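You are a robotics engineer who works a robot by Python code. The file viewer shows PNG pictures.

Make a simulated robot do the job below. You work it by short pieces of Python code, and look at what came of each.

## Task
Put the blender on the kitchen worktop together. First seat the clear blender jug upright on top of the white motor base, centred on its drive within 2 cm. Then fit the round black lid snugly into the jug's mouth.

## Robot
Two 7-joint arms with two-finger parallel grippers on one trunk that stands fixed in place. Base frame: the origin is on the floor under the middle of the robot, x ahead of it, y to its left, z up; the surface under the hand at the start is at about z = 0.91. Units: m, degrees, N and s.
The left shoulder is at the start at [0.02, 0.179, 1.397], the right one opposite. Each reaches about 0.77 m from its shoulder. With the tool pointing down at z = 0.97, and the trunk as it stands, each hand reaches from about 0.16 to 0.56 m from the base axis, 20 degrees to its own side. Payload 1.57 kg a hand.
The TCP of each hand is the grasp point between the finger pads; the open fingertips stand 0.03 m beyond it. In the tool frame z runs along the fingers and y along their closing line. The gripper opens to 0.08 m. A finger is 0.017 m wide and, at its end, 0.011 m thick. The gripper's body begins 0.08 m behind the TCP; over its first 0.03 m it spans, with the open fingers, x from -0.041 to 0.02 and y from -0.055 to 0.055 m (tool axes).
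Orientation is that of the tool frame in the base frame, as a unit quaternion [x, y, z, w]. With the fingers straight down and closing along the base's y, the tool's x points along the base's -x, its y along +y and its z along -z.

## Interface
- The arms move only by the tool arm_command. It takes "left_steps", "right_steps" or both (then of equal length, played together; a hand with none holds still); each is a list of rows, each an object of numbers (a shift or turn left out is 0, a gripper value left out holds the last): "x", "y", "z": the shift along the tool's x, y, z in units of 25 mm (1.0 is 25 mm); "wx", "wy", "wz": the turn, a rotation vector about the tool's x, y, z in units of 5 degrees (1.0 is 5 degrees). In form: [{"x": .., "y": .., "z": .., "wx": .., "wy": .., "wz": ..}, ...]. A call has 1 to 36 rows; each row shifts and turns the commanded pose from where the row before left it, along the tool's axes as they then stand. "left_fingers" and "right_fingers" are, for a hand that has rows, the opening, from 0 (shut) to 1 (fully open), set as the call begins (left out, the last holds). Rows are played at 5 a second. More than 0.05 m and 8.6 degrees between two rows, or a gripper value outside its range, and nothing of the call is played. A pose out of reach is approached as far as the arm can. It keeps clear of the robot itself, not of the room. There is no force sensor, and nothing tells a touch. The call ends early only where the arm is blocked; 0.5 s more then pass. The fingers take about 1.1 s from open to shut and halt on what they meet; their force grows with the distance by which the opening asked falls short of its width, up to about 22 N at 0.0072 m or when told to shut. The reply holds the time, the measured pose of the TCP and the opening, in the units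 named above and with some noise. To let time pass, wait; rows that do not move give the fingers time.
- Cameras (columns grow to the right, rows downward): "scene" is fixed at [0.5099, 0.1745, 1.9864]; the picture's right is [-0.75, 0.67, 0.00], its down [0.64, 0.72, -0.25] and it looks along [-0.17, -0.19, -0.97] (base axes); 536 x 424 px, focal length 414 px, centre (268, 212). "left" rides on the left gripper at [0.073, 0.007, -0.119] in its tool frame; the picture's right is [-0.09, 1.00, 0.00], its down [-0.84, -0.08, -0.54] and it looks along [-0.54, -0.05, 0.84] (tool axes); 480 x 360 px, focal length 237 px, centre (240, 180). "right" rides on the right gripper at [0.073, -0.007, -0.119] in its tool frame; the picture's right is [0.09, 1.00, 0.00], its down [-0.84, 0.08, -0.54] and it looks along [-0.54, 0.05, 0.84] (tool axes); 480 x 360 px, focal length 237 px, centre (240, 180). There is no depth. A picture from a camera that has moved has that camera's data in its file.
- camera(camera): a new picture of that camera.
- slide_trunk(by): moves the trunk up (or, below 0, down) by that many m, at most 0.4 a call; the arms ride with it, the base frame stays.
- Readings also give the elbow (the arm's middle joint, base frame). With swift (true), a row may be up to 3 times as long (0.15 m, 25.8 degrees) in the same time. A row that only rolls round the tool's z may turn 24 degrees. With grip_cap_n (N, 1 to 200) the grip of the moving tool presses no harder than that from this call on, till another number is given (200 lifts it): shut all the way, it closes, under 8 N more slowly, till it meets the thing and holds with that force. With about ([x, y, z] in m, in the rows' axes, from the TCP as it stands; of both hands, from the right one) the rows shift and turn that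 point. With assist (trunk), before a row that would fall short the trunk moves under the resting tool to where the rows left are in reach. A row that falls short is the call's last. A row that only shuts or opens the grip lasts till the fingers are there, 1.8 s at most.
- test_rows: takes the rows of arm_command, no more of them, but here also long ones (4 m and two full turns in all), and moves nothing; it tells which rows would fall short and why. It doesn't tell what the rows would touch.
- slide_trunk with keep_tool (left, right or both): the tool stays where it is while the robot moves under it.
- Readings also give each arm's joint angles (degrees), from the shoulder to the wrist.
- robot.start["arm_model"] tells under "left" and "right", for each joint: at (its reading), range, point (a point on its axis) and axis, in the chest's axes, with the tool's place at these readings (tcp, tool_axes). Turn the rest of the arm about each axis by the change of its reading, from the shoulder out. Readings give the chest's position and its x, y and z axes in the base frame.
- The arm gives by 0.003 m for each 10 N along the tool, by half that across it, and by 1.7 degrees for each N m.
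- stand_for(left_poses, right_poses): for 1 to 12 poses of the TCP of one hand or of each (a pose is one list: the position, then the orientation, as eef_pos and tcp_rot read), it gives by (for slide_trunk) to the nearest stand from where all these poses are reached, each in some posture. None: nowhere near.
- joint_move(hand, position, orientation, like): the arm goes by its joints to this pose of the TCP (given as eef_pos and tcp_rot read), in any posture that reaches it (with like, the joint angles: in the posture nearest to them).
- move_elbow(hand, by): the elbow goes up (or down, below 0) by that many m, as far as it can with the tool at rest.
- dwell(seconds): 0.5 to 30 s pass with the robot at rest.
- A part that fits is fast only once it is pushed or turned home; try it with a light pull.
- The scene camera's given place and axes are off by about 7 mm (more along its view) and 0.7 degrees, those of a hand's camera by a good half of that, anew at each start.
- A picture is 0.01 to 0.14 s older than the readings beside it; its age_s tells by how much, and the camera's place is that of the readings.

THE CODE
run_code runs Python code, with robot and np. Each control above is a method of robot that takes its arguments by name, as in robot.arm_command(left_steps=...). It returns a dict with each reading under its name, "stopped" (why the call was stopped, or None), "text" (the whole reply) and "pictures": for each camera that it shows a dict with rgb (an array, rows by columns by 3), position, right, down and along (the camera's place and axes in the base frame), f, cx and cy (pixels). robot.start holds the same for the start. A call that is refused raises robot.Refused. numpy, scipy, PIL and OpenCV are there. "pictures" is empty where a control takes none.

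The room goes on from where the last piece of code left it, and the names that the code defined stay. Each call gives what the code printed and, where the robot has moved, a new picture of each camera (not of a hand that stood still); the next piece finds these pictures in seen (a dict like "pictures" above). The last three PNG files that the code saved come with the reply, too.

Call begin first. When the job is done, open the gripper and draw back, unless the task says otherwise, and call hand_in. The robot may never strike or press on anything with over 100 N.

Request:
begin()

```text
The code runs in /workdir/runs/start0.
clock: 0.0
left_eef_pos: [0.3329, 0.2245, 1.3214]
left_tcp_rot: [0.0, 1.0, 0.001, 0.001]
left_opening: 0.0803
left_joint angles: [-29.6, 126.0, 43.1, 116.7, 121.0, -83.0, 46.7]
left_elbow: [0.1295, 0.4023, 1.5485]
right_eef_pos: [0.4453, -0.1238, 1.2977]
right_tcp_rot: [0.0, 1.0, 0.0, 0.001]
right_opening: 0.0799
right_joint angles: [94.6, 33.5, -75.0, 87.7, -86.7, 107.6, -124.7]
right_elbow: [0.2753, -0.3159, 1.4241]
trunk travel left (down, up): [-0.45, 0.12]
chest position: [0.001, -0.0004, 1.3963]
chest axes: [[1.0, 0.0, 0.0], [0.0, 1.0, 0.0], [0.0, 0.0, 1.0]]
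at 0 s; pictures: scene, right, left
```

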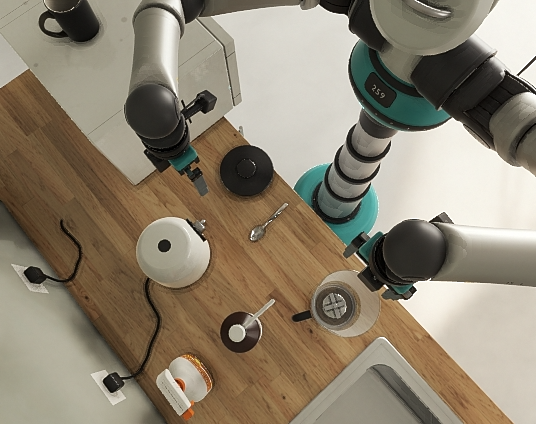

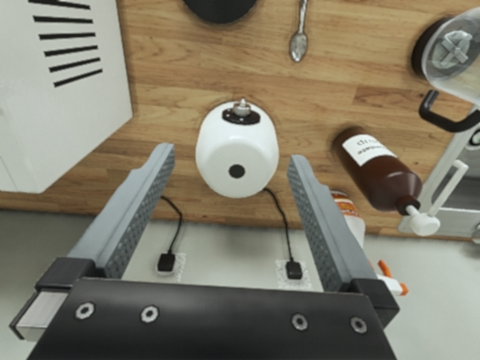

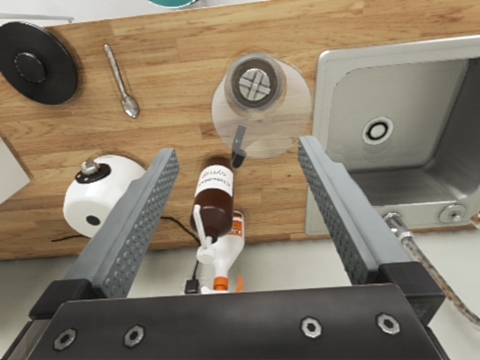

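```python
from PIL import Image
import numpy as np
from scipy.spatial.transform import Rotation as R
print(robot.start.keys())
print(robot.start['arm_model'])
P0 = robot.start['pictures']
for k,v in P0.items():
    print(k,{a:(b if a!='rgb' else b.shape) for a,b in v.items()})
def up(p,name,box=None,s=3):
    im=Image.fromarray(p['rgb'].astype(np.uint8))
    if box: im=im.crop(box)
    im=im.resize((int(im.width*s),int(im.height*s)),Image.LANCZOS)
    im.save(name)
up(P0['scene'],'scene.png',s=2.5)
up(P0['left'],'left.png',s=2.5)
up(P0['right'],'right.png',s=2.5)
```

```text
dict_keys(['stopped', 'text', 'clock', 'left_eef_pos', 'left_tcp_rot', 'left_opening', 'left_joint angles', 'left_elbow', 'right_eef_pos', 'right_tcp_rot', 'right_opening', 'right_joint angles', 'right_elbow', 'trunk travel left (down, up)', 'chest position', 'chest axes', 'pictures', 'arm_model'])
{'left': {'at': [-29.56, 126.02, 43.09, 116.65, 120.96, -82.98, 46.74], 'range': [[-66.0, 170.0], [-23.0, 147.0], [-147.0, 147.0], [2.0, 144.0], [-164.0, 164.0], [-115.0, 115.0], [-172.0, 172.0]], 'point': [[0.02, 0.1132, 0.0], [0.02, 0.1792, 0.0], [0.0453, 0.2499, 0.0447], [0.1302, 0.4034, 0.1524], [0.2076, 0.3567, 0.1563], [0.3322, 0.2247, 0.1341], [0.3322, 0.2247, 0.0791]], 'axis': [[0.0, -1.0, 0.0], [0.8699, 0.0, -0.4933], [-0.2901, -0.8088, -0.5115], [0.3028, 0.4294, -0.8508], [-0.6813, 0.7218, 0.1218], [-0.7273, -0.6863, -0.0007], [-0.0008, -0.0002, 1.0]], 'slides': [False, False, False, False, False, False, False], 'tcp': [0.3323, 0.2248, -0.0759], 'tool_axes': [[-1.0, -0.0015, -0.0008], [-0.0015, 1.0, 0.0002], [0.0008, 0.0002, -1.0]]}, 'right': {'at': [94.58, 33.52, -74.96, 87.75, -86.72, 107.63, -124.73], 'range': [[-66.0, 170.0], [-23.0, 147.0], [-147.0, 147.0], [2.0, 144.0], [-164.0, 164.0], [-115.0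, 115.0], [-172.0, 172.0]], 'point': [[0.02, -0.1132, 0.0], [0.02, -0.1792, 0.0], [0.0926, -0.2275, 0.0058], [0.2765, -0.3172, 0.0279], [0.3461, -0.2664, 0.0556], [0.4454, -0.1233, 0.1111], [0.4454, -0.1233, 0.0561]], 'axis': [[0.0, -1.0, 0.0], [0.0799, 0.0, -0.9968], [0.831, -0.5522, 0.0666], [-0.22, -0.2163, 0.9512], [0.5432, 0.7828, 0.3036], [-0.8216, 0.5701, -0.0001], [0.0006, 0.0006, -1.0]], 'slides': [False, False, False, False, False, False, False], 'tcp': [0.4455, -0.1232, -0.0989], 'tool_axes': [[-1.0, 0.0005, -0.0006], [0.0005, 1.0, 0.0006], [0.0006, 0.0006, -1.0]]}}
scene {'position': array([0.5099, 0.1745, 1.9864]), 'right': array([-0.7469,  0.665 ,  0.    ]), 'down': array([ 0.6436,  0.7229, -0.2516]), 'along': array([-0.1673, -0.1879, -0.9678]), 'f': 414.3, 'cx': 268.0, 'cy': 212.0, 'age_s': 0.104, 'rgb': (424, 536, 3)}
right {'position': array([ 0.3722, -0.1304,  1.4167]), 'right': array([-9.180e-02,  9.958e-01, -2.000e-04]), 'down': array([0.8366, 0.0773, 0.5423]), 'along': array([ 0.5401,  0.0496, -0.8401]), 'f': 236.7, 'cx': 240.0, 'cy': 180.0, 'age_s': 0.095, 'rgb': (360, 480, 3)}
left {'position': array([0.2606, 0.2307, 1.439 ]), 'right': array([ 9.070e-02,  9.959e-01, -3.000e-04]), 'down': array([ 0.8366, -0.0761,  0.5426]), 'along': array([ 0.5402, -0.0495, -0.8401]), 'f': 236.7, 'cx': 240.0, 'cy': 180.0, 'age_s': 0.115, 'rgb': (360, 480, 3)}
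at 0 s; pictures: scene.png, left.png, right.png
```

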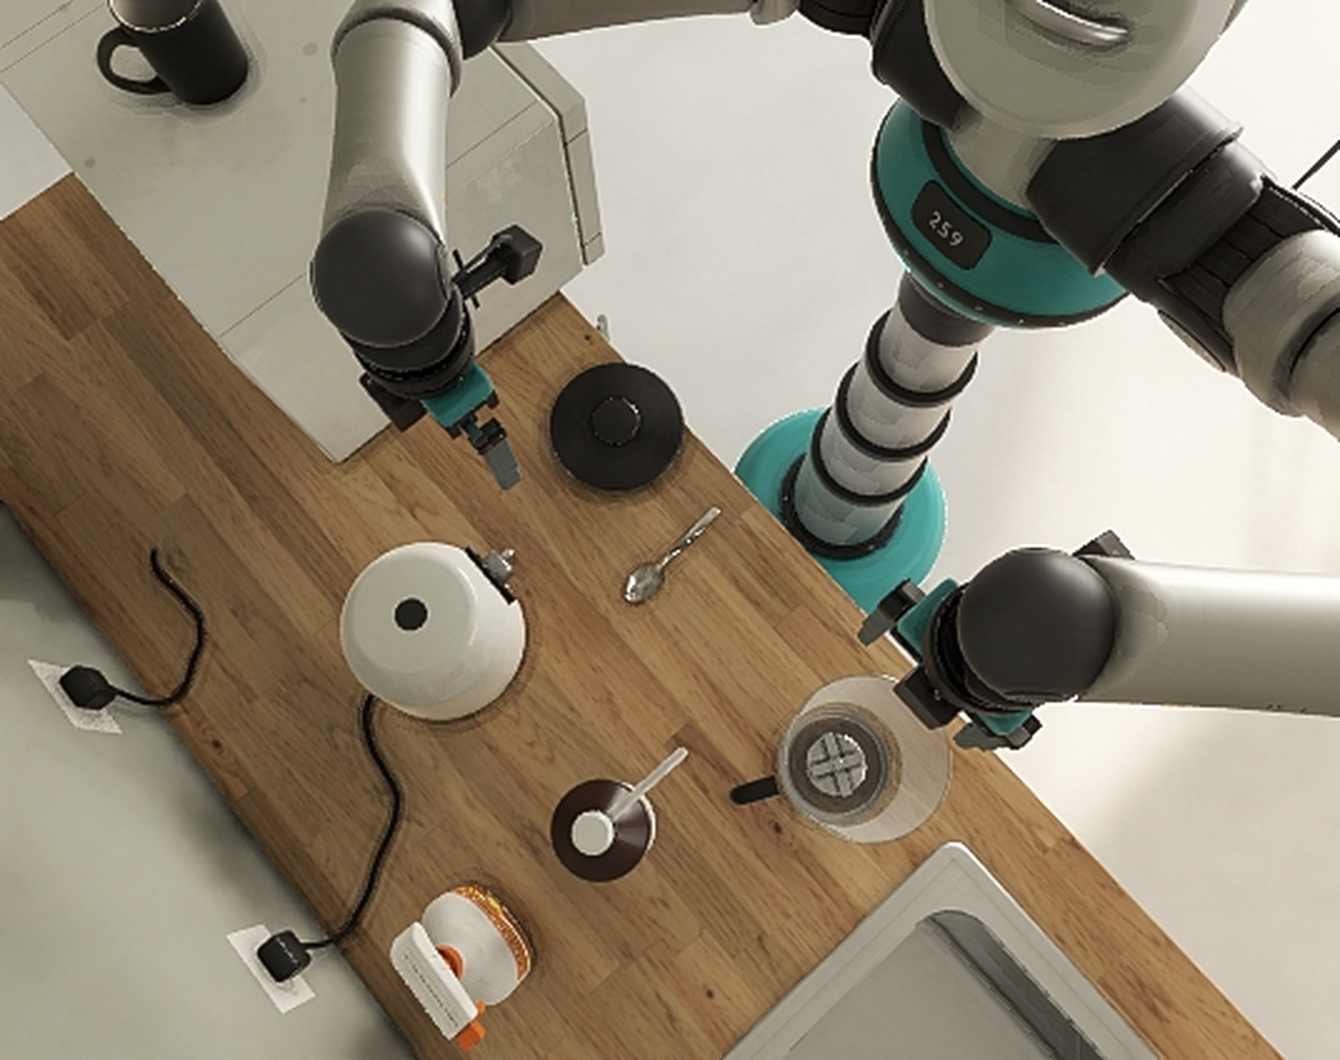

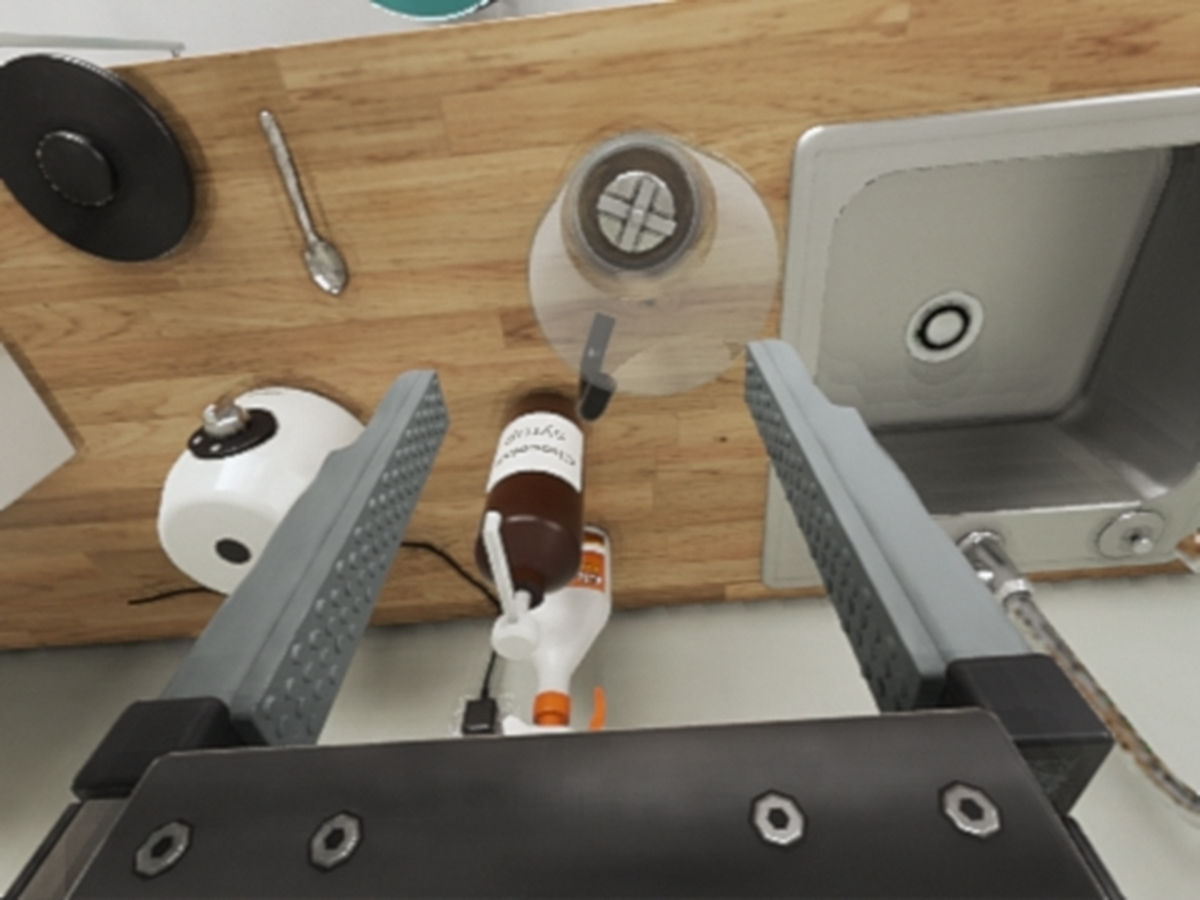

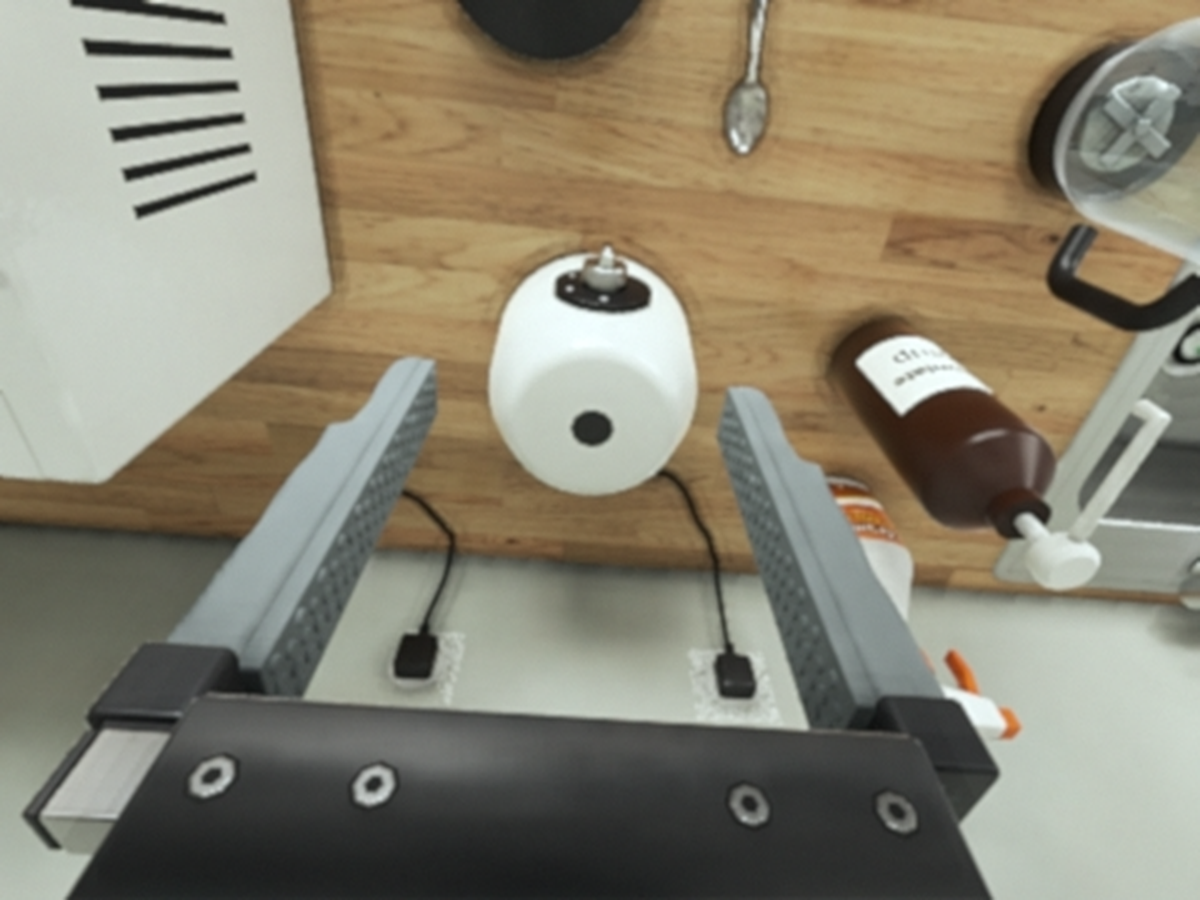

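```python
def ray(p,u,v):
    d=np.array(p['along'])+np.array(p['right'])*(u-p['cx'])/p['f']+np.array(p['down'])*(v-p['cy'])/p['f']
    return np.array(p['position']),d/np.linalg.norm(d)
def tri(obs):
    A=np.zeros((3,3));b=np.zeros(3);rs=[]
    for p,u,v in obs:
        o,d=ray(p,u,v);M=np.eye(3)-np.outer(d,d);A+=M;b+=M@o;rs.append((o,M))
    x=np.linalg.solve(A,b)
    return x.round(4),[round(float(np.linalg.norm(M@(x-o))),4) for o,M in rs]
def onz(p,u,v,z):
    o,d=ray(p,u,v);return (o+d*(z-o[2])/d[2]).round(4)
def proj(p,X):
    X=np.atleast_2d(X)-np.array(p['position'])
    z=X@np.array(p['along'])
    return np.stack([p['cx']+p['f']*(X@np.array(p['right']))/z,p['cy']+p['f']*(X@np.array(p['down']))/z],-1)
S,L,Rr=P0['scene'],P0['left'],P0['right']
k=2.5
print('drive',tri([(S,410/k,613/k),(Rr,592/k,428/k),(L,232/k,550/k)]))
print('knob',tri([(S,616/k,419/k),(L,73/k,168/k)]))
print('blade',tri([(S,836/k,764/k),(L,637/k,213/k),(Rr,1140/k,122/k)]))
print('spoon tip',tri([(S,629/k,603/k),(L,336/k,295/k),(Rr,741/k,154/k)]))
print('pump',tri([(S,592/k,832/k),(L,515/k,640/k),(Rr,1065/k,565/k)]))
print('pump tip',tri([(S,683/k,750/k),(L,492/k,515/k),(Rr,1160/k,415/k)]))
print('handle',tri([(S,738/k,795/k),(L,591/k,410/k),(Rr,1140/k,320/k)]))
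print('micro corner',tri([(S,338/k,462/k),(L,75/k,453/k),(Rr,332/k,291/k)]))
for z in [1.05,1.1,1.15]:
    print(z,onz(L,528/k,270/k,z),onz(L,780/k,270/k,z),onz(S,864/k,759/k,z), onz(L,654/k,270/k,z))
print(onz(S,550/k,427/k,.93),onz(S,684/k,427/k,.93))
```

```text
drive (array([ 0.5788, -0.1117,  1.0603]), [0.0077, 0.0064, 0.0031])
knob (array([ 0.291 , -0.154 ,  0.9651]), [0.0052, 0.0052])
blade (array([0.365 , 0.2554, 0.9344]), [0.0033, 0.0055, 0.0042])
spoon tip (array([ 0.4119, -0.0139,  0.917 ]), [0.0113, 0.0071, 0.0071])
pump (array([0.5731, 0.148 , 1.1776]), [0.0065, 0.0025, 0.0051])
pump tip (array([0.4802, 0.1498, 1.1676]), [0.0045, 0.0054, 0.0067])
handle (array([0.4659, 0.208 , 1.0711]), [0.0032, 0.0035, 0.0043])
micro corner (array([ 0.5427, -0.3296,  0.9354]), [0.0077, 0.0032, 0.007])
1.05 [0.3669 0.1736 1.05  ] [0.3818 0.3377 1.05  ] [0.359  0.2628 1.05  ] [0.3744 0.2557 1.05  ]
1.1 [0.3532 0.1809 1.1   ] [0.3663 0.324  1.1   ] [0.3671 0.2581 1.1   ] [0.3598 0.2525 1.1   ]
1.15 [0.3396 0.1883 1.15  ] [0.3507 0.3102 1.15  ] [0.3751 0.2534 1.15  ] [0.3451 0.2493 1.15  ]
[ 0.3477 -0.2029  0.93  ] [ 0.2394 -0.1065  0.93  ]
at 0 s; pictures: none, as the robot has not moved
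```

```python
from scipy.spatial.transform import Slerp
state=dict(robot.start)
def upd(r):
    for k,v in r.items():
        if k!='pictures': state[k]=v
    return r
def cur(h): return np.array(state[h+'_eef_pos'],float),R.from_quat(state[h+'_tcp_rot'])
DOWN=R.from_quat([0,1,0,0])
def ori(yaw=0,pitch=0,roll=0):
    # pitch>0: fingers swing forward (to +x, before yaw); roll>0: fingers swing to +y
    return R.from_euler('z',yaw,degrees=True)*R.from_euler('y',-pitch,degrees=True)*R.from_euler('x',roll,degrees=True)*DOWN
def rows_between(p0,r0,p1,r1,step=0.02,ang=5,n=None,ease=False):
    p1=np.array(p1,float)
    d=np.linalg.norm(p1-p0);a=np.degrees((r0.inv()*r1).magnitude())
    if n is None: n=max(1,int(np.ceil(max(d/step,a/ang)*(1.5 if ease else 1))))
    t=np.linspace(0,1,n+1)
    if ease: t=3*t**2-2*t**3
    sl=Slerp([0,1],R.concatenate([r0,r1]));rs=sl(np.clip(t,0,1));rows=[]
    for i in range(n):
        dp=rs[i].inv().apply((p1-p0)*(t[i+1]-t[i]))/0.025
        w=np.degrees((rs[i].inv()*rs[i+1]).as_rotvec())/5
        rows.append(dict(x=float(dp[0]),y=float(dp[1]),z=float(dp[2]),wx=float(w[0]),wy=float(w[1]),wz=float(w[2])))
    return rows
def show(h=None):
    for hh in ([h] if h else ['left','right']):
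        p,r=cur(hh)
        print(hh,p.round(4),'z',r.apply([0,0,1]).round(3),'y',r.apply([0,1,0]).round(3),'open',state[hh+'_opening'],'J',state[hh+'_joint angles'],'elbow',state[hh+'_elbow'])
    print('chest',state['chest position'],'t',state['clock'])
def goto(h,p,r=None,step=0.02,ang=5,ease=False,quiet=False,**kw):
    p0,r0=cur(h)
    if r is None: r=r0
    rows=rows_between(p0,r0,p,r,step,ang,ease=ease)
    for i in range(0,len(rows),36):
        res=upd(robot.arm_command(**{h+'_steps':rows[i:i+36]},**kw))
        if res['stopped']:
            print('STOPPED',res['stopped']);print(res['text']);break
    if not quiet: show(h)
    return res
def test(h,p,r):
    p0,r0=cur(h)
    res=robot.test_rows(**{h+'_steps':rows_between(p0,r0,p,r,0.04,8)})
    print(res['text'])
views={}
def snap(cam,name=None):
    r=upd(robot.camera(camera=cam));p=dict(r['pictures'][cam]);p['cam']=cam
    if cam!='scene': p['tcp']=cur(cam)
    if name: views[name]=p
    return p
a=snap('left','L0');b=snap('right','R0');c=snap('scene','S0')
print(robot.camera(camera='left')['text'])
test('left',[0.27,0.25,1.25],ori(0,0))
test('right',[0.30,-0.15,1.15],ori(0,-25))
```

```text
taken
every row is in reach
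every row is in reach
at 0 s; pictures: scene
```

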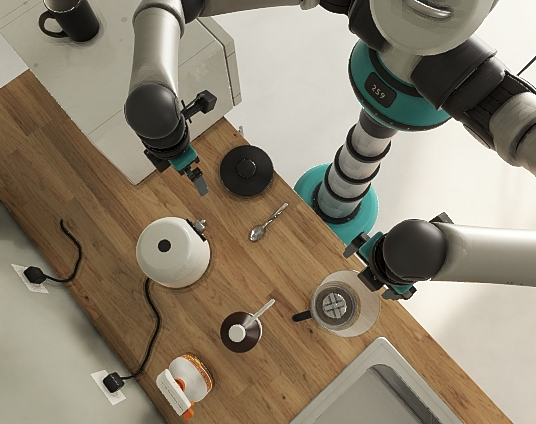

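```python
print('micro top corner',tri([(S,219/k,338/k),(Rr,100/k,482/k)]))
for z in [1.15,1.2,1.25]: print(z,onz(Rr,100/k,482/k,z),onz(S,219/k,338/k,z),'mug',onz(S,205/k,65/k,z),'front',onz(S,583/k,100/k,z))
goto('right',[0.31,-0.13,1.20],ori(0,0))
goto('left',[0.27,0.27,1.25],ori(0,0))
snap('left','L1');snap('right','R1');snap('scene','S1')
up(views['L1'],'a.png',s=2.5);up(views['R1'],'b.png',s=2.5)
```

```text
micro top corner (array([ 0.5436, -0.3384,  1.2075]), [0.0036, 0.0036])
1.15 [ 0.5903 -0.3895  1.15  ] [ 0.545  -0.3807  1.15  ] mug [ 0.3916 -0.619   1.15  ] front [ 0.1497 -0.3524  1.15  ]
1.2 [ 0.5494 -0.341   1.2   ] [ 0.5429 -0.3475  1.2   ] mug [ 0.3987 -0.5716  1.2   ] front [ 0.1713 -0.3209  1.2   ]
1.25 [ 0.5085 -0.2924  1.25  ] [ 0.5408 -0.3143  1.25  ] mug [ 0.4057 -0.5241  1.25  ] front [ 0.1928 -0.2894  1.25  ]
right [ 0.3098 -0.1302  1.198 ] z [ 0.004  0.    -1.   ] y [0. 1. 0.] open 0.0799 J [90.5, 50.9, -87.0, 128.6, -87.8, 92.4, -102.2] elbow [0.2232, -0.3867, 1.3969]
chest [-0.0006, -0.0007, 1.3918] t 2.3
left [0.27   0.2698 1.2483] z [ 0.004  0.    -1.   ] y [0. 1. 0.] open 0.0803 J [-21.5, 104.4, 30.9, 133.5, 105.6, -86.9, 49.6] elbow [0.0732, 0.4575, 1.4647]
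chest [-0.0005, -0.0008, 1.3918] t 4.0
at 4 s; pictures: scene, right, left, a.png, b.png
```

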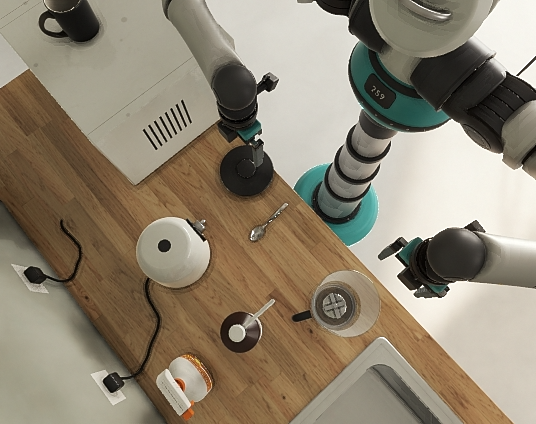

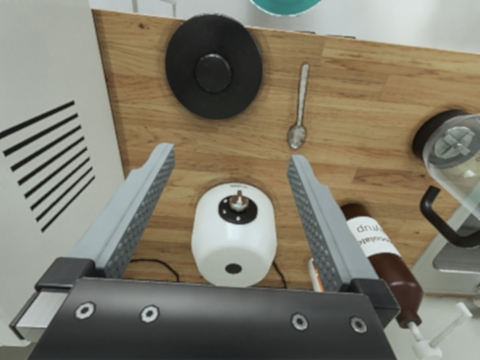

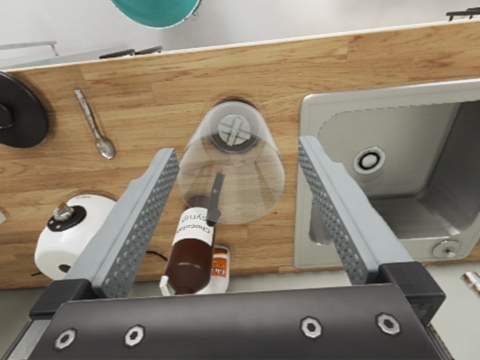

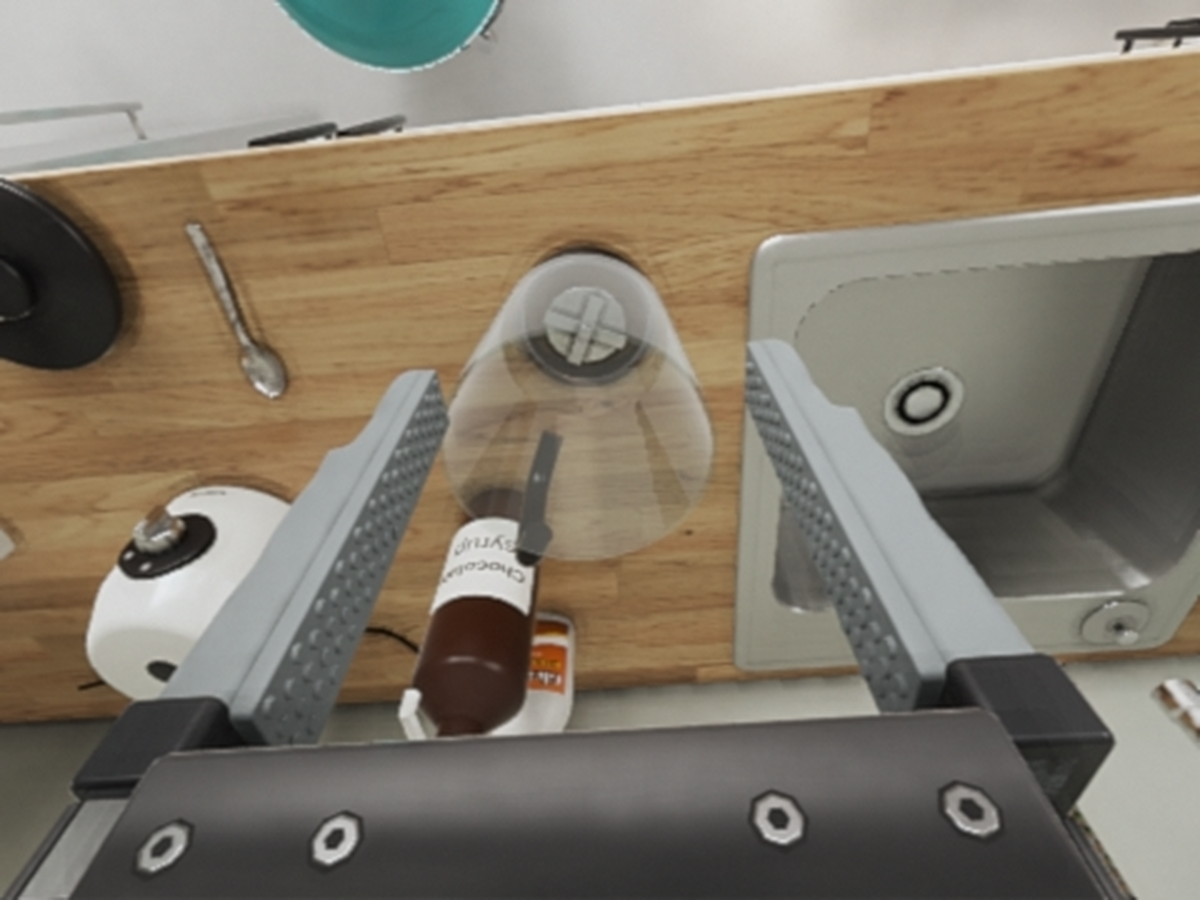

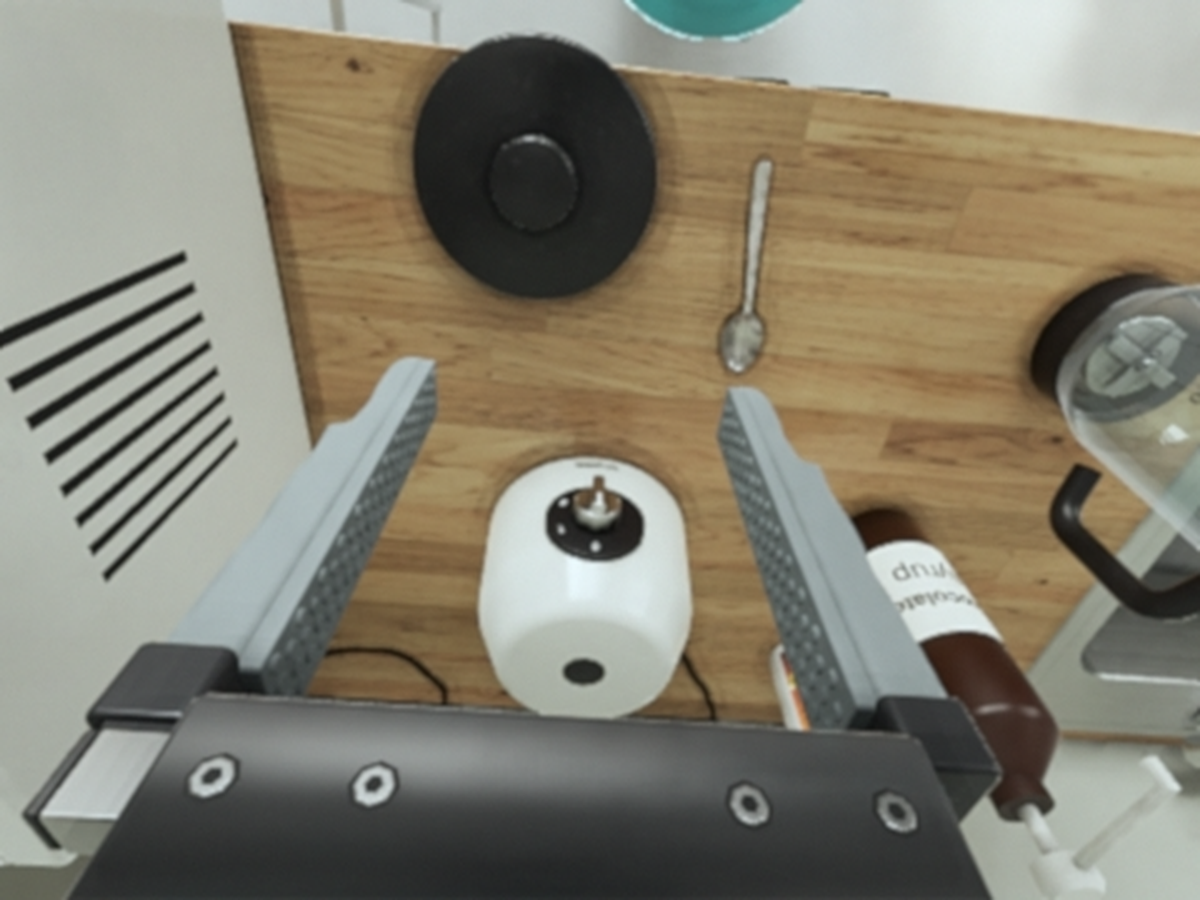

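```python
test('right',[0.32,0.02,1.14],ori(70,25))
goto('left',[0.27,0.36,1.30],ori(0,0))
snap('left','L2')
goto('right',[0.32,0.02,1.14],ori(70,25))
snap('right','R2');snap('scene','S2')
up(views['L2'],'a.png',s=2.5);up(views['R2'],'b.png',s=2.5)
```

```text
every row is in reach
left [0.2702 0.3593 1.3015] z [-0.004  0.    -1.   ] y [0. 1. 0.] open 0.0803 J [-8.1, 90.6, 33.1, 119.8, 103.8, -111.3, 32.7] elbow [0.0498, 0.4662, 1.4075]
chest [-0.0006, -0.0008, 1.3918] t 5.7
right [0.3218 0.021  1.1433] z [ 0.139  0.399 -0.906] y [-0.942  0.336  0.003] open 0.0799 J [79.4, 36.7, -92.2, 126.8, -111.0, 64.9, -157.7] elbow [0.2648, -0.3326, 1.3466]
chest [-0.0007, -0.0006, 1.3932] t 9.2
at 9 s; pictures: scene, right, left, a.png, b.png
```

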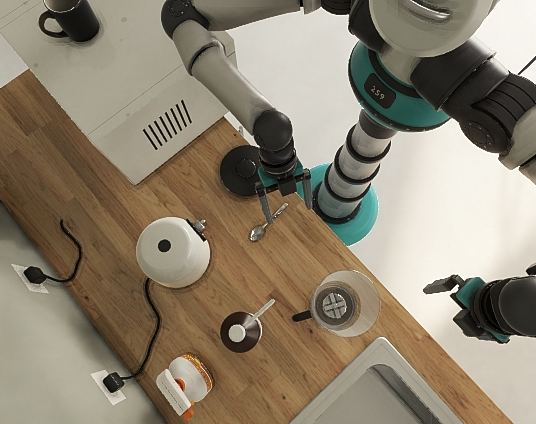

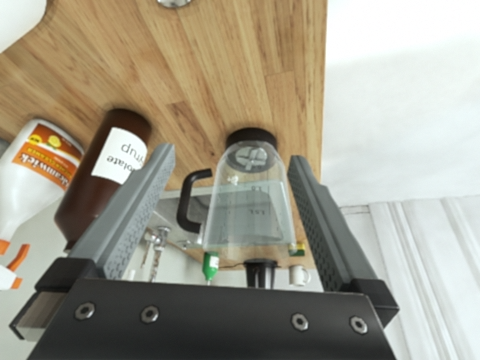

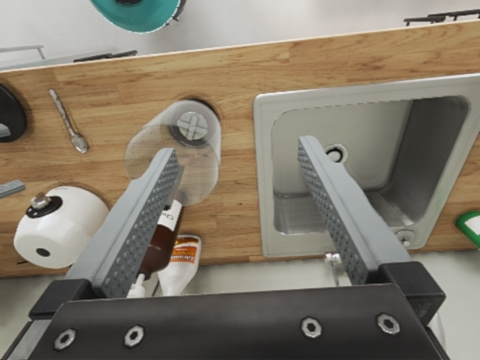

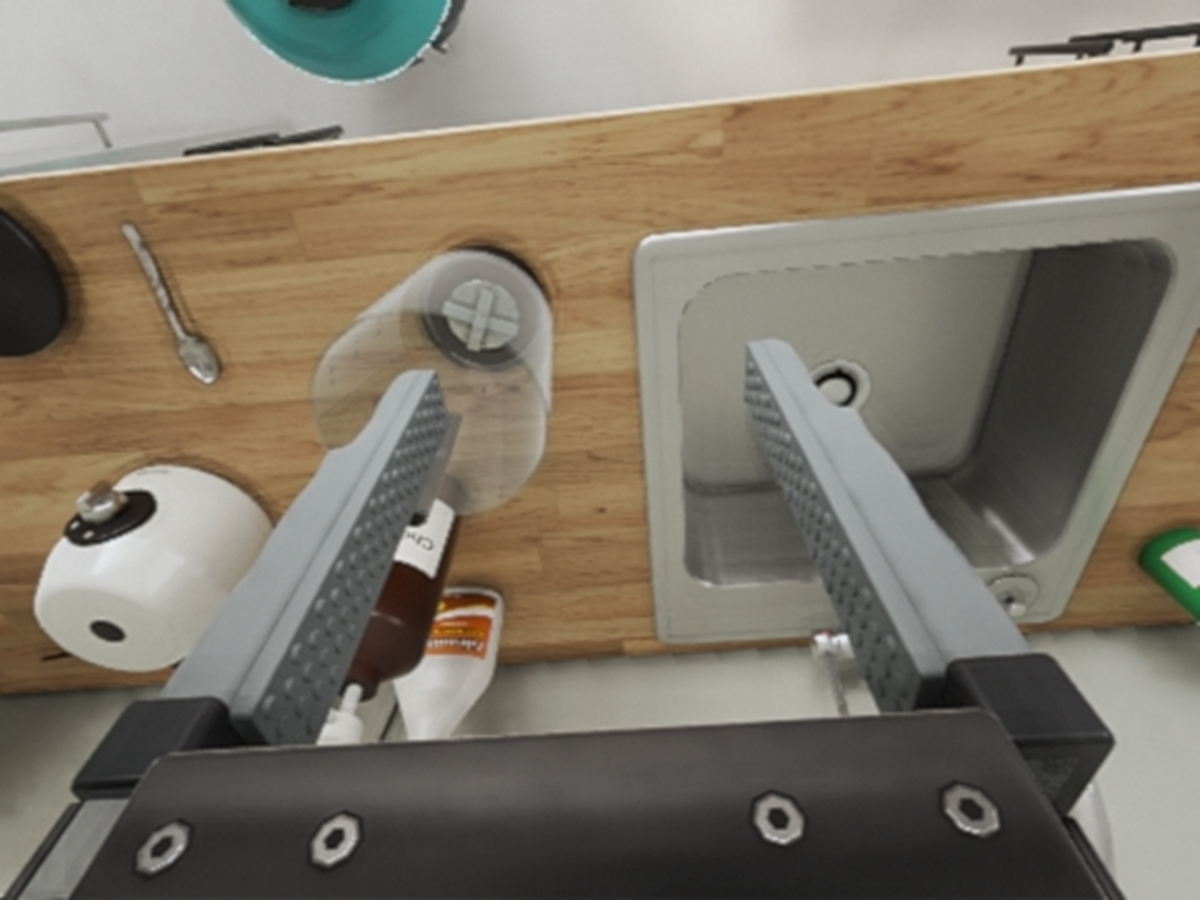

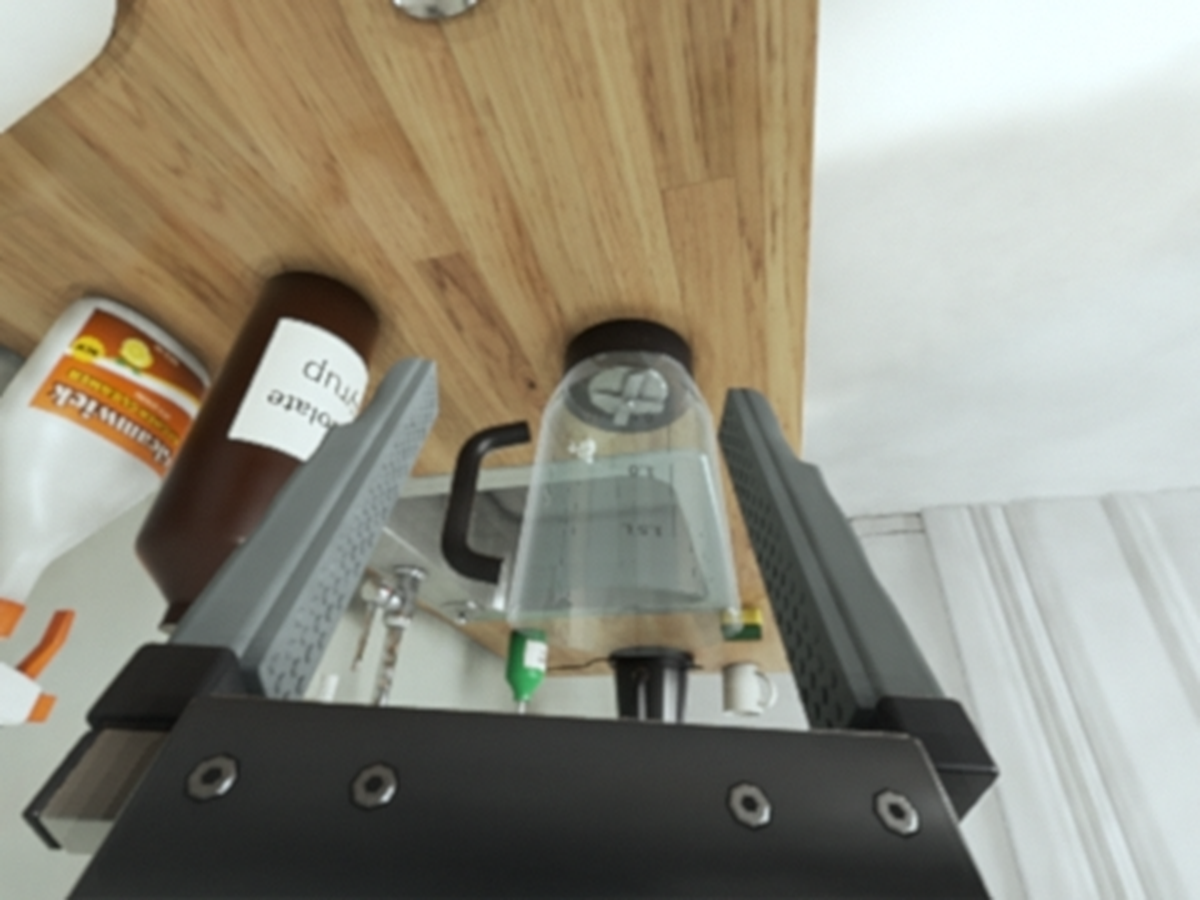

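```python
for nm,p,o in [('R3',[0.36,0.13,1.22],ori(70,0)),('R4',[0.34,0.0,1.17],ori(35,-10)),('R5',[0.46,-0.09,1.22],ori(0,0)),('R6',[0.34,-0.09,1.14],ori(-50,-8))]:
    test('right',p,o)
    goto('right',p,o)
    upd(robot.dwell(seconds=0.5))
    snap('right',nm)
def grid(names,fn,s=1.5,cols=2):
    ims=[Image.fromarray(views[n]['rgb'].astype(np.uint8)).resize((int(480*s),int(360*s)),Image.LANCZOS) for n in names]
    W,H=ims[0].size;rows=(len(ims)+cols-1)//cols
    G=Image.new('RGB',(W*cols,H*rows))
    for i,im in enumerate(ims): G.paste(im,((i%cols)*W,(i//cols)*H))
    G.save(fn)
grid(['R3','R4','R5','R6'],'a.png')
```

```text
every row is in reach
right [0.358  0.1311 1.2178] z [ 0.003 -0.    -1.   ] y [-0.938  0.345 -0.003] open 0.0799 J [94.5, -3.2, -88.5, 81.9, -85.8, 91.9, -164.7] elbow [0.3056, -0.1374, 1.4196]
chest [-0.0007, -0.0007, 1.3932] t 11.0
every row is in reach
right [ 3.3900e-01 -5.0000e-04  1.1694e+00] z [-0.144 -0.099 -0.985] y [-0.569  0.822  0.   ] open 0.0799 J [90.1, 17.9, -93.4, 100.3, -83.0, 93.4, -132.3] elbow [0.3063, -0.2426, 1.3917]
chest [-0.0007, -0.0005, 1.3932] t 13.5
every row is in reach
right [ 0.4605 -0.0895  1.2212] z [ 0.002 -0.004 -1.   ] y [-0.006  1.    -0.004] open 0.0799 J [94.9, 29.1, -91.0, 85.0, -86.0, 91.8, -124.3] elbow [0.2877, -0.2978, 1.4223]
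chest [-0.0001, -0.0011, 1.3978] t 16.1
every row is in reach
right [ 0.3401 -0.0898  1.1397] z [-0.088  0.109 -0.99 ] y [0.767 0.642 0.003] open 0.0799 J [87.5, 43.3, -96.0, 115.4, -88.2, 79.4, -58.4] elbow [0.2505, -0.3603, 1.3807]
chest [-0.001, 0.0, 1.3915] t 19.1
at 20 s; pictures: scene, right, a.png
```

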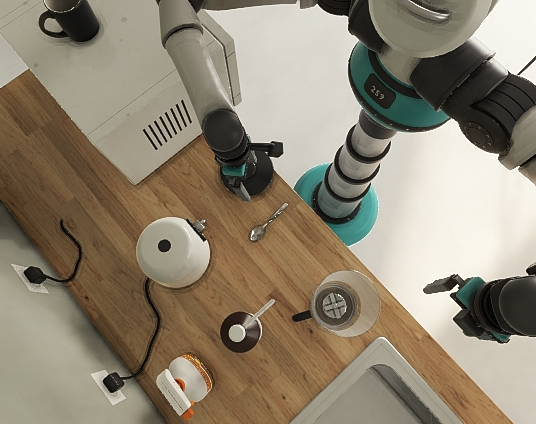

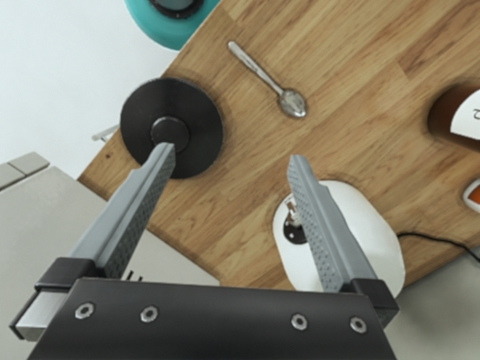

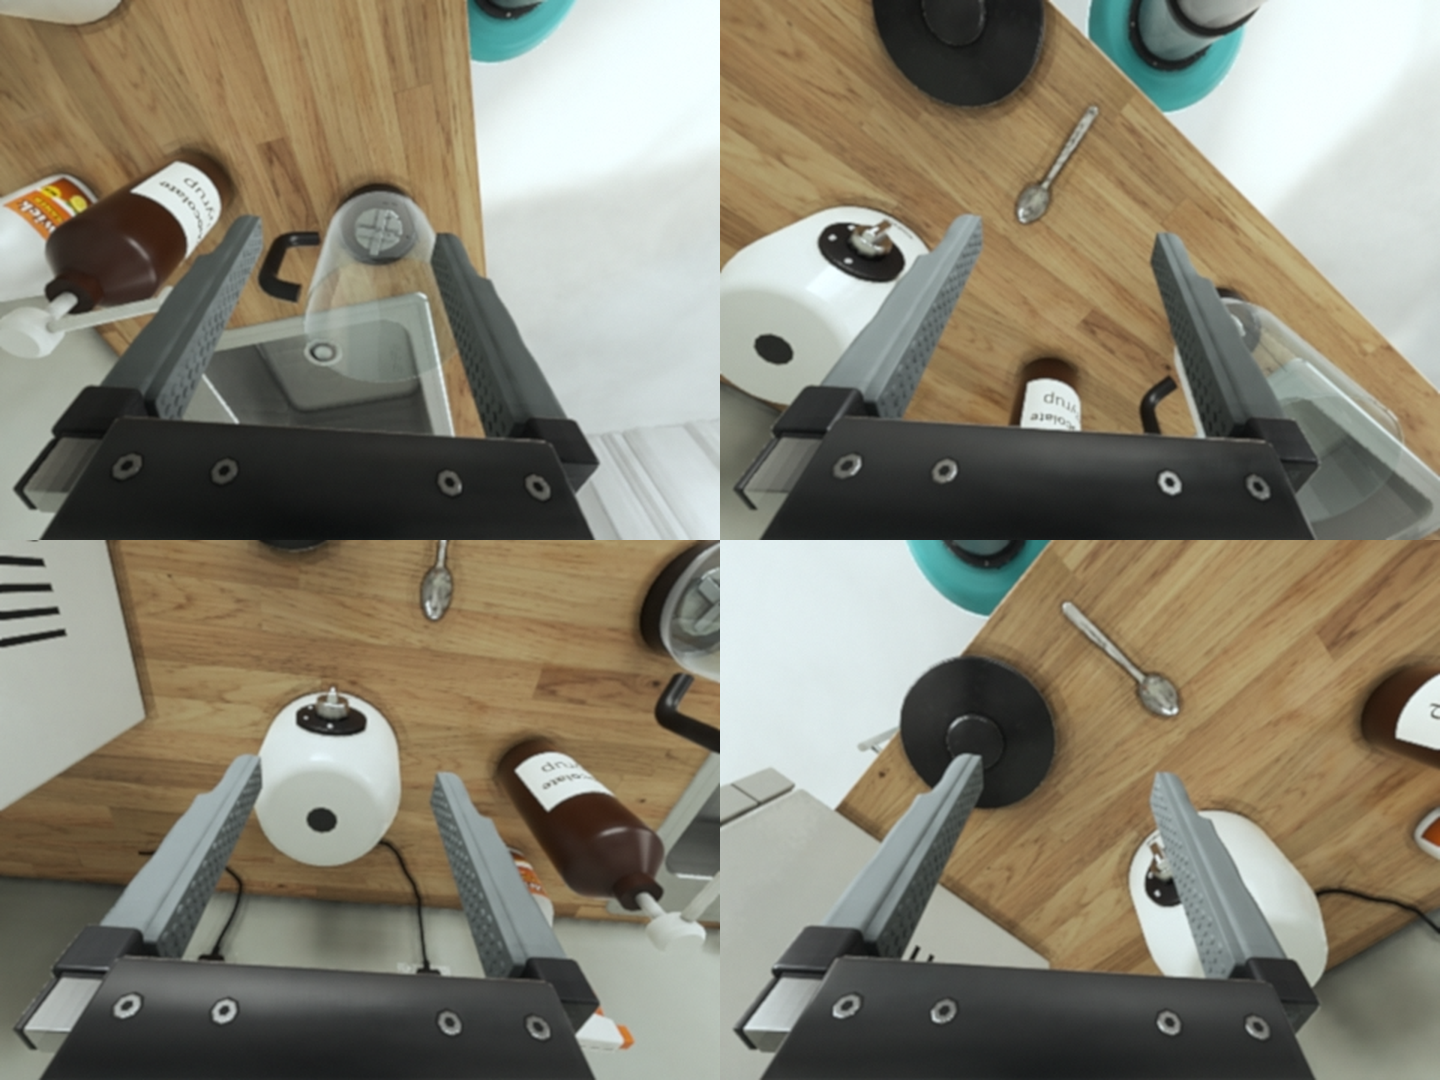

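```python
p,o=[0.30,-0.01,1.06],ori(-90,12)
test('right',p,o)
goto('right',[0.30,-0.01,1.14],o)
goto('right',p,o)
upd(robot.dwell(seconds=0.5))
snap('right','R7')
up(views['R7'],'b.png',s=2.5)
```

```text
every row is in reach
right [ 0.2989 -0.0105  1.1407] z [ 0.003 -0.208 -0.978] y [ 1.    -0.001  0.003] open 0.0799 J [90.3, 15.9, -99.5, 113.7, -92.1, 93.2, 8.0] elbow [0.307, -0.2291, 1.3901]
chest [-0.0007, 0.0002, 1.3915] t 21.9
right [ 0.3016 -0.0077  1.0599] z [ 0.    -0.208 -0.978] y [1. 0. 0.] open 0.0799 J [81.6, 14.0, -106.9, 107.7, -102.4, 86.7, 6.5] elbow [0.3053, -0.2201, 1.342]
chest [-0.0007, 0.0005, 1.3915] t 23.4
at 24 s; pictures: scene, right, b.png
```

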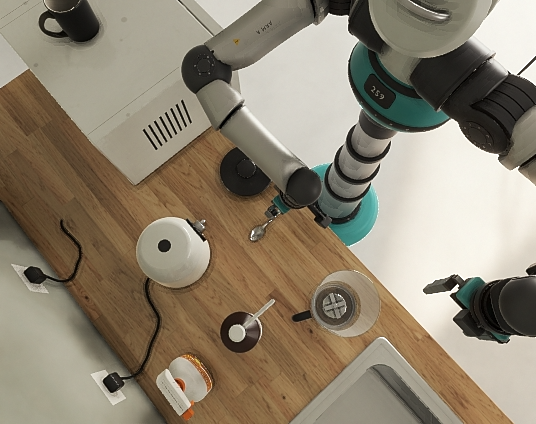

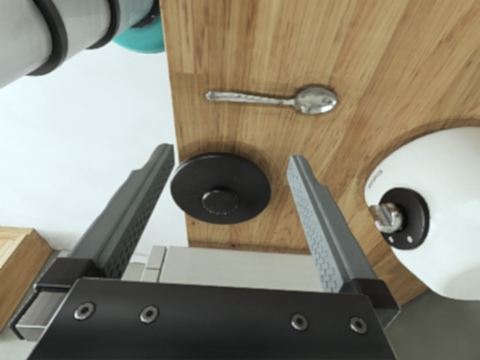

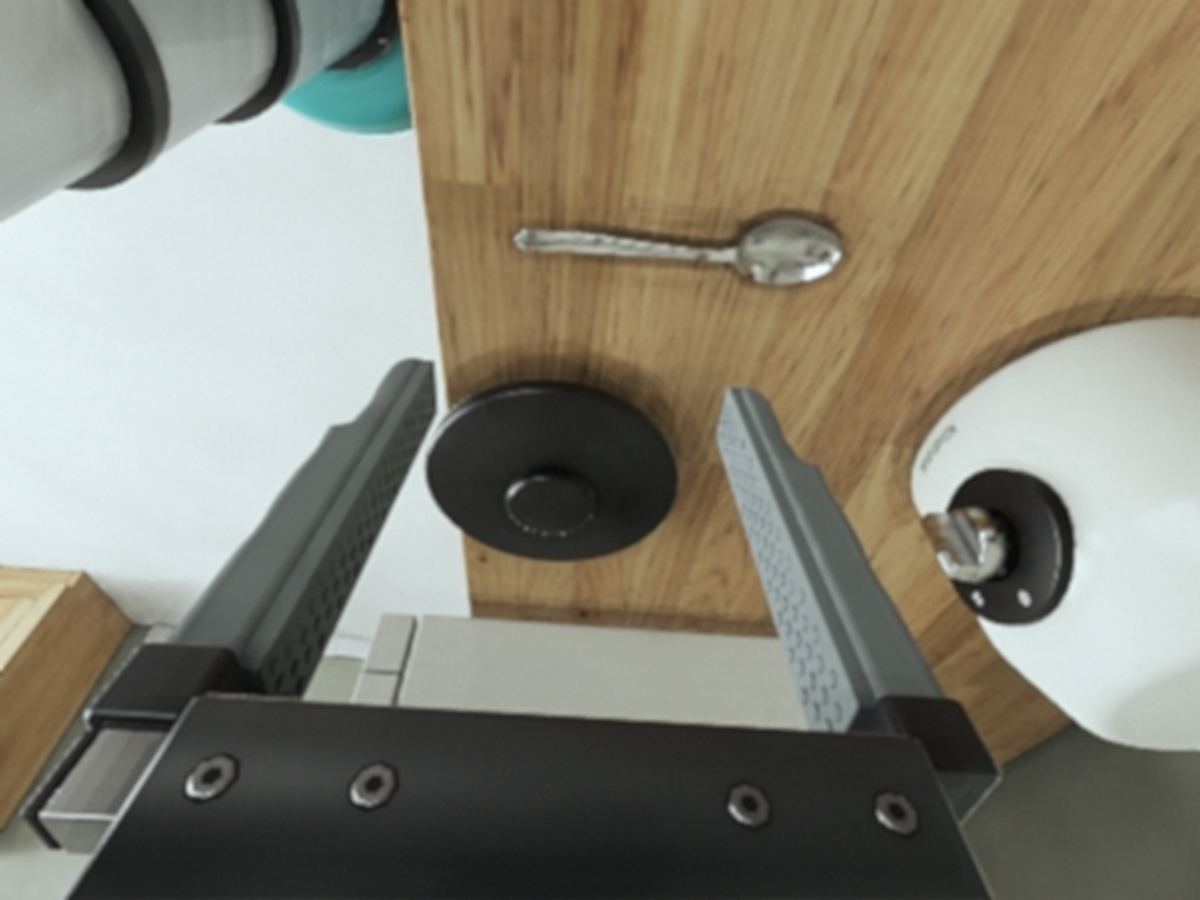

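```python
p,o=[0.29,-0.03,1.0],ori(-90,42)
test('right',p,o)
goto('right',[0.29,-0.03,1.06],o)
goto('right',p,o)
upd(robot.dwell(seconds=0.5))
snap('right','R8')
up(views['R8'],'b.png',box=(120,100,360,280),s=5)
goto('right',[0.29,-0.03,1.12],ori(-90,10))
goto('right',[0.36,-0.20,1.33],ori(0,0))
```

```text
every row is in reach
right [ 0.2905 -0.0316  1.0604] z [-0.002 -0.669 -0.743] y [ 1.    -0.003 -0.   ] open 0.0799 J [83.8, -5.2, -119.1, 91.2, -90.6, 103.2, 9.2] elbow [0.3043, -0.1289, 1.3458]
chest [0.0002, -0.0004, 1.3903] t 25.5
right [ 0.2899 -0.0291  0.9989] z [ 0.003 -0.668 -0.744] y [ 1.     0.007 -0.003] open 0.0799 J [76.0, -8.6, -124.4, 81.6, -95.8, 98.5, 6.2] elbow [0.2917, -0.1115, 1.3089]
chest [0.0002, -0.0005, 1.3903] t 26.7
right [ 0.2892 -0.0299  1.1216] z [ 0.    -0.175 -0.985] y [ 1.     0.001 -0.   ] open 0.0799 J [92.5, 20.3, -105.7, 119.1, -93.7, 85.8, 8.9] elbow [0.3044, -0.2577, 1.3959]
chest [0.0001, -0.0004, 1.3903] t 29.1
right [ 0.3565 -0.2016  1.3287] z [ 0.     0.004 -1.   ] y [0.006 1.    0.004] open 0.0799 J [109.9, 55.9, -85.8, 110.2, -71.8, 105.0, -122.6] elbow [0.1945, -0.406, 1.4629]
chest [-0.0003, 0.0006, 1.3944] t 33.3
at 33 s; pictures: scene, right, b.png
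```

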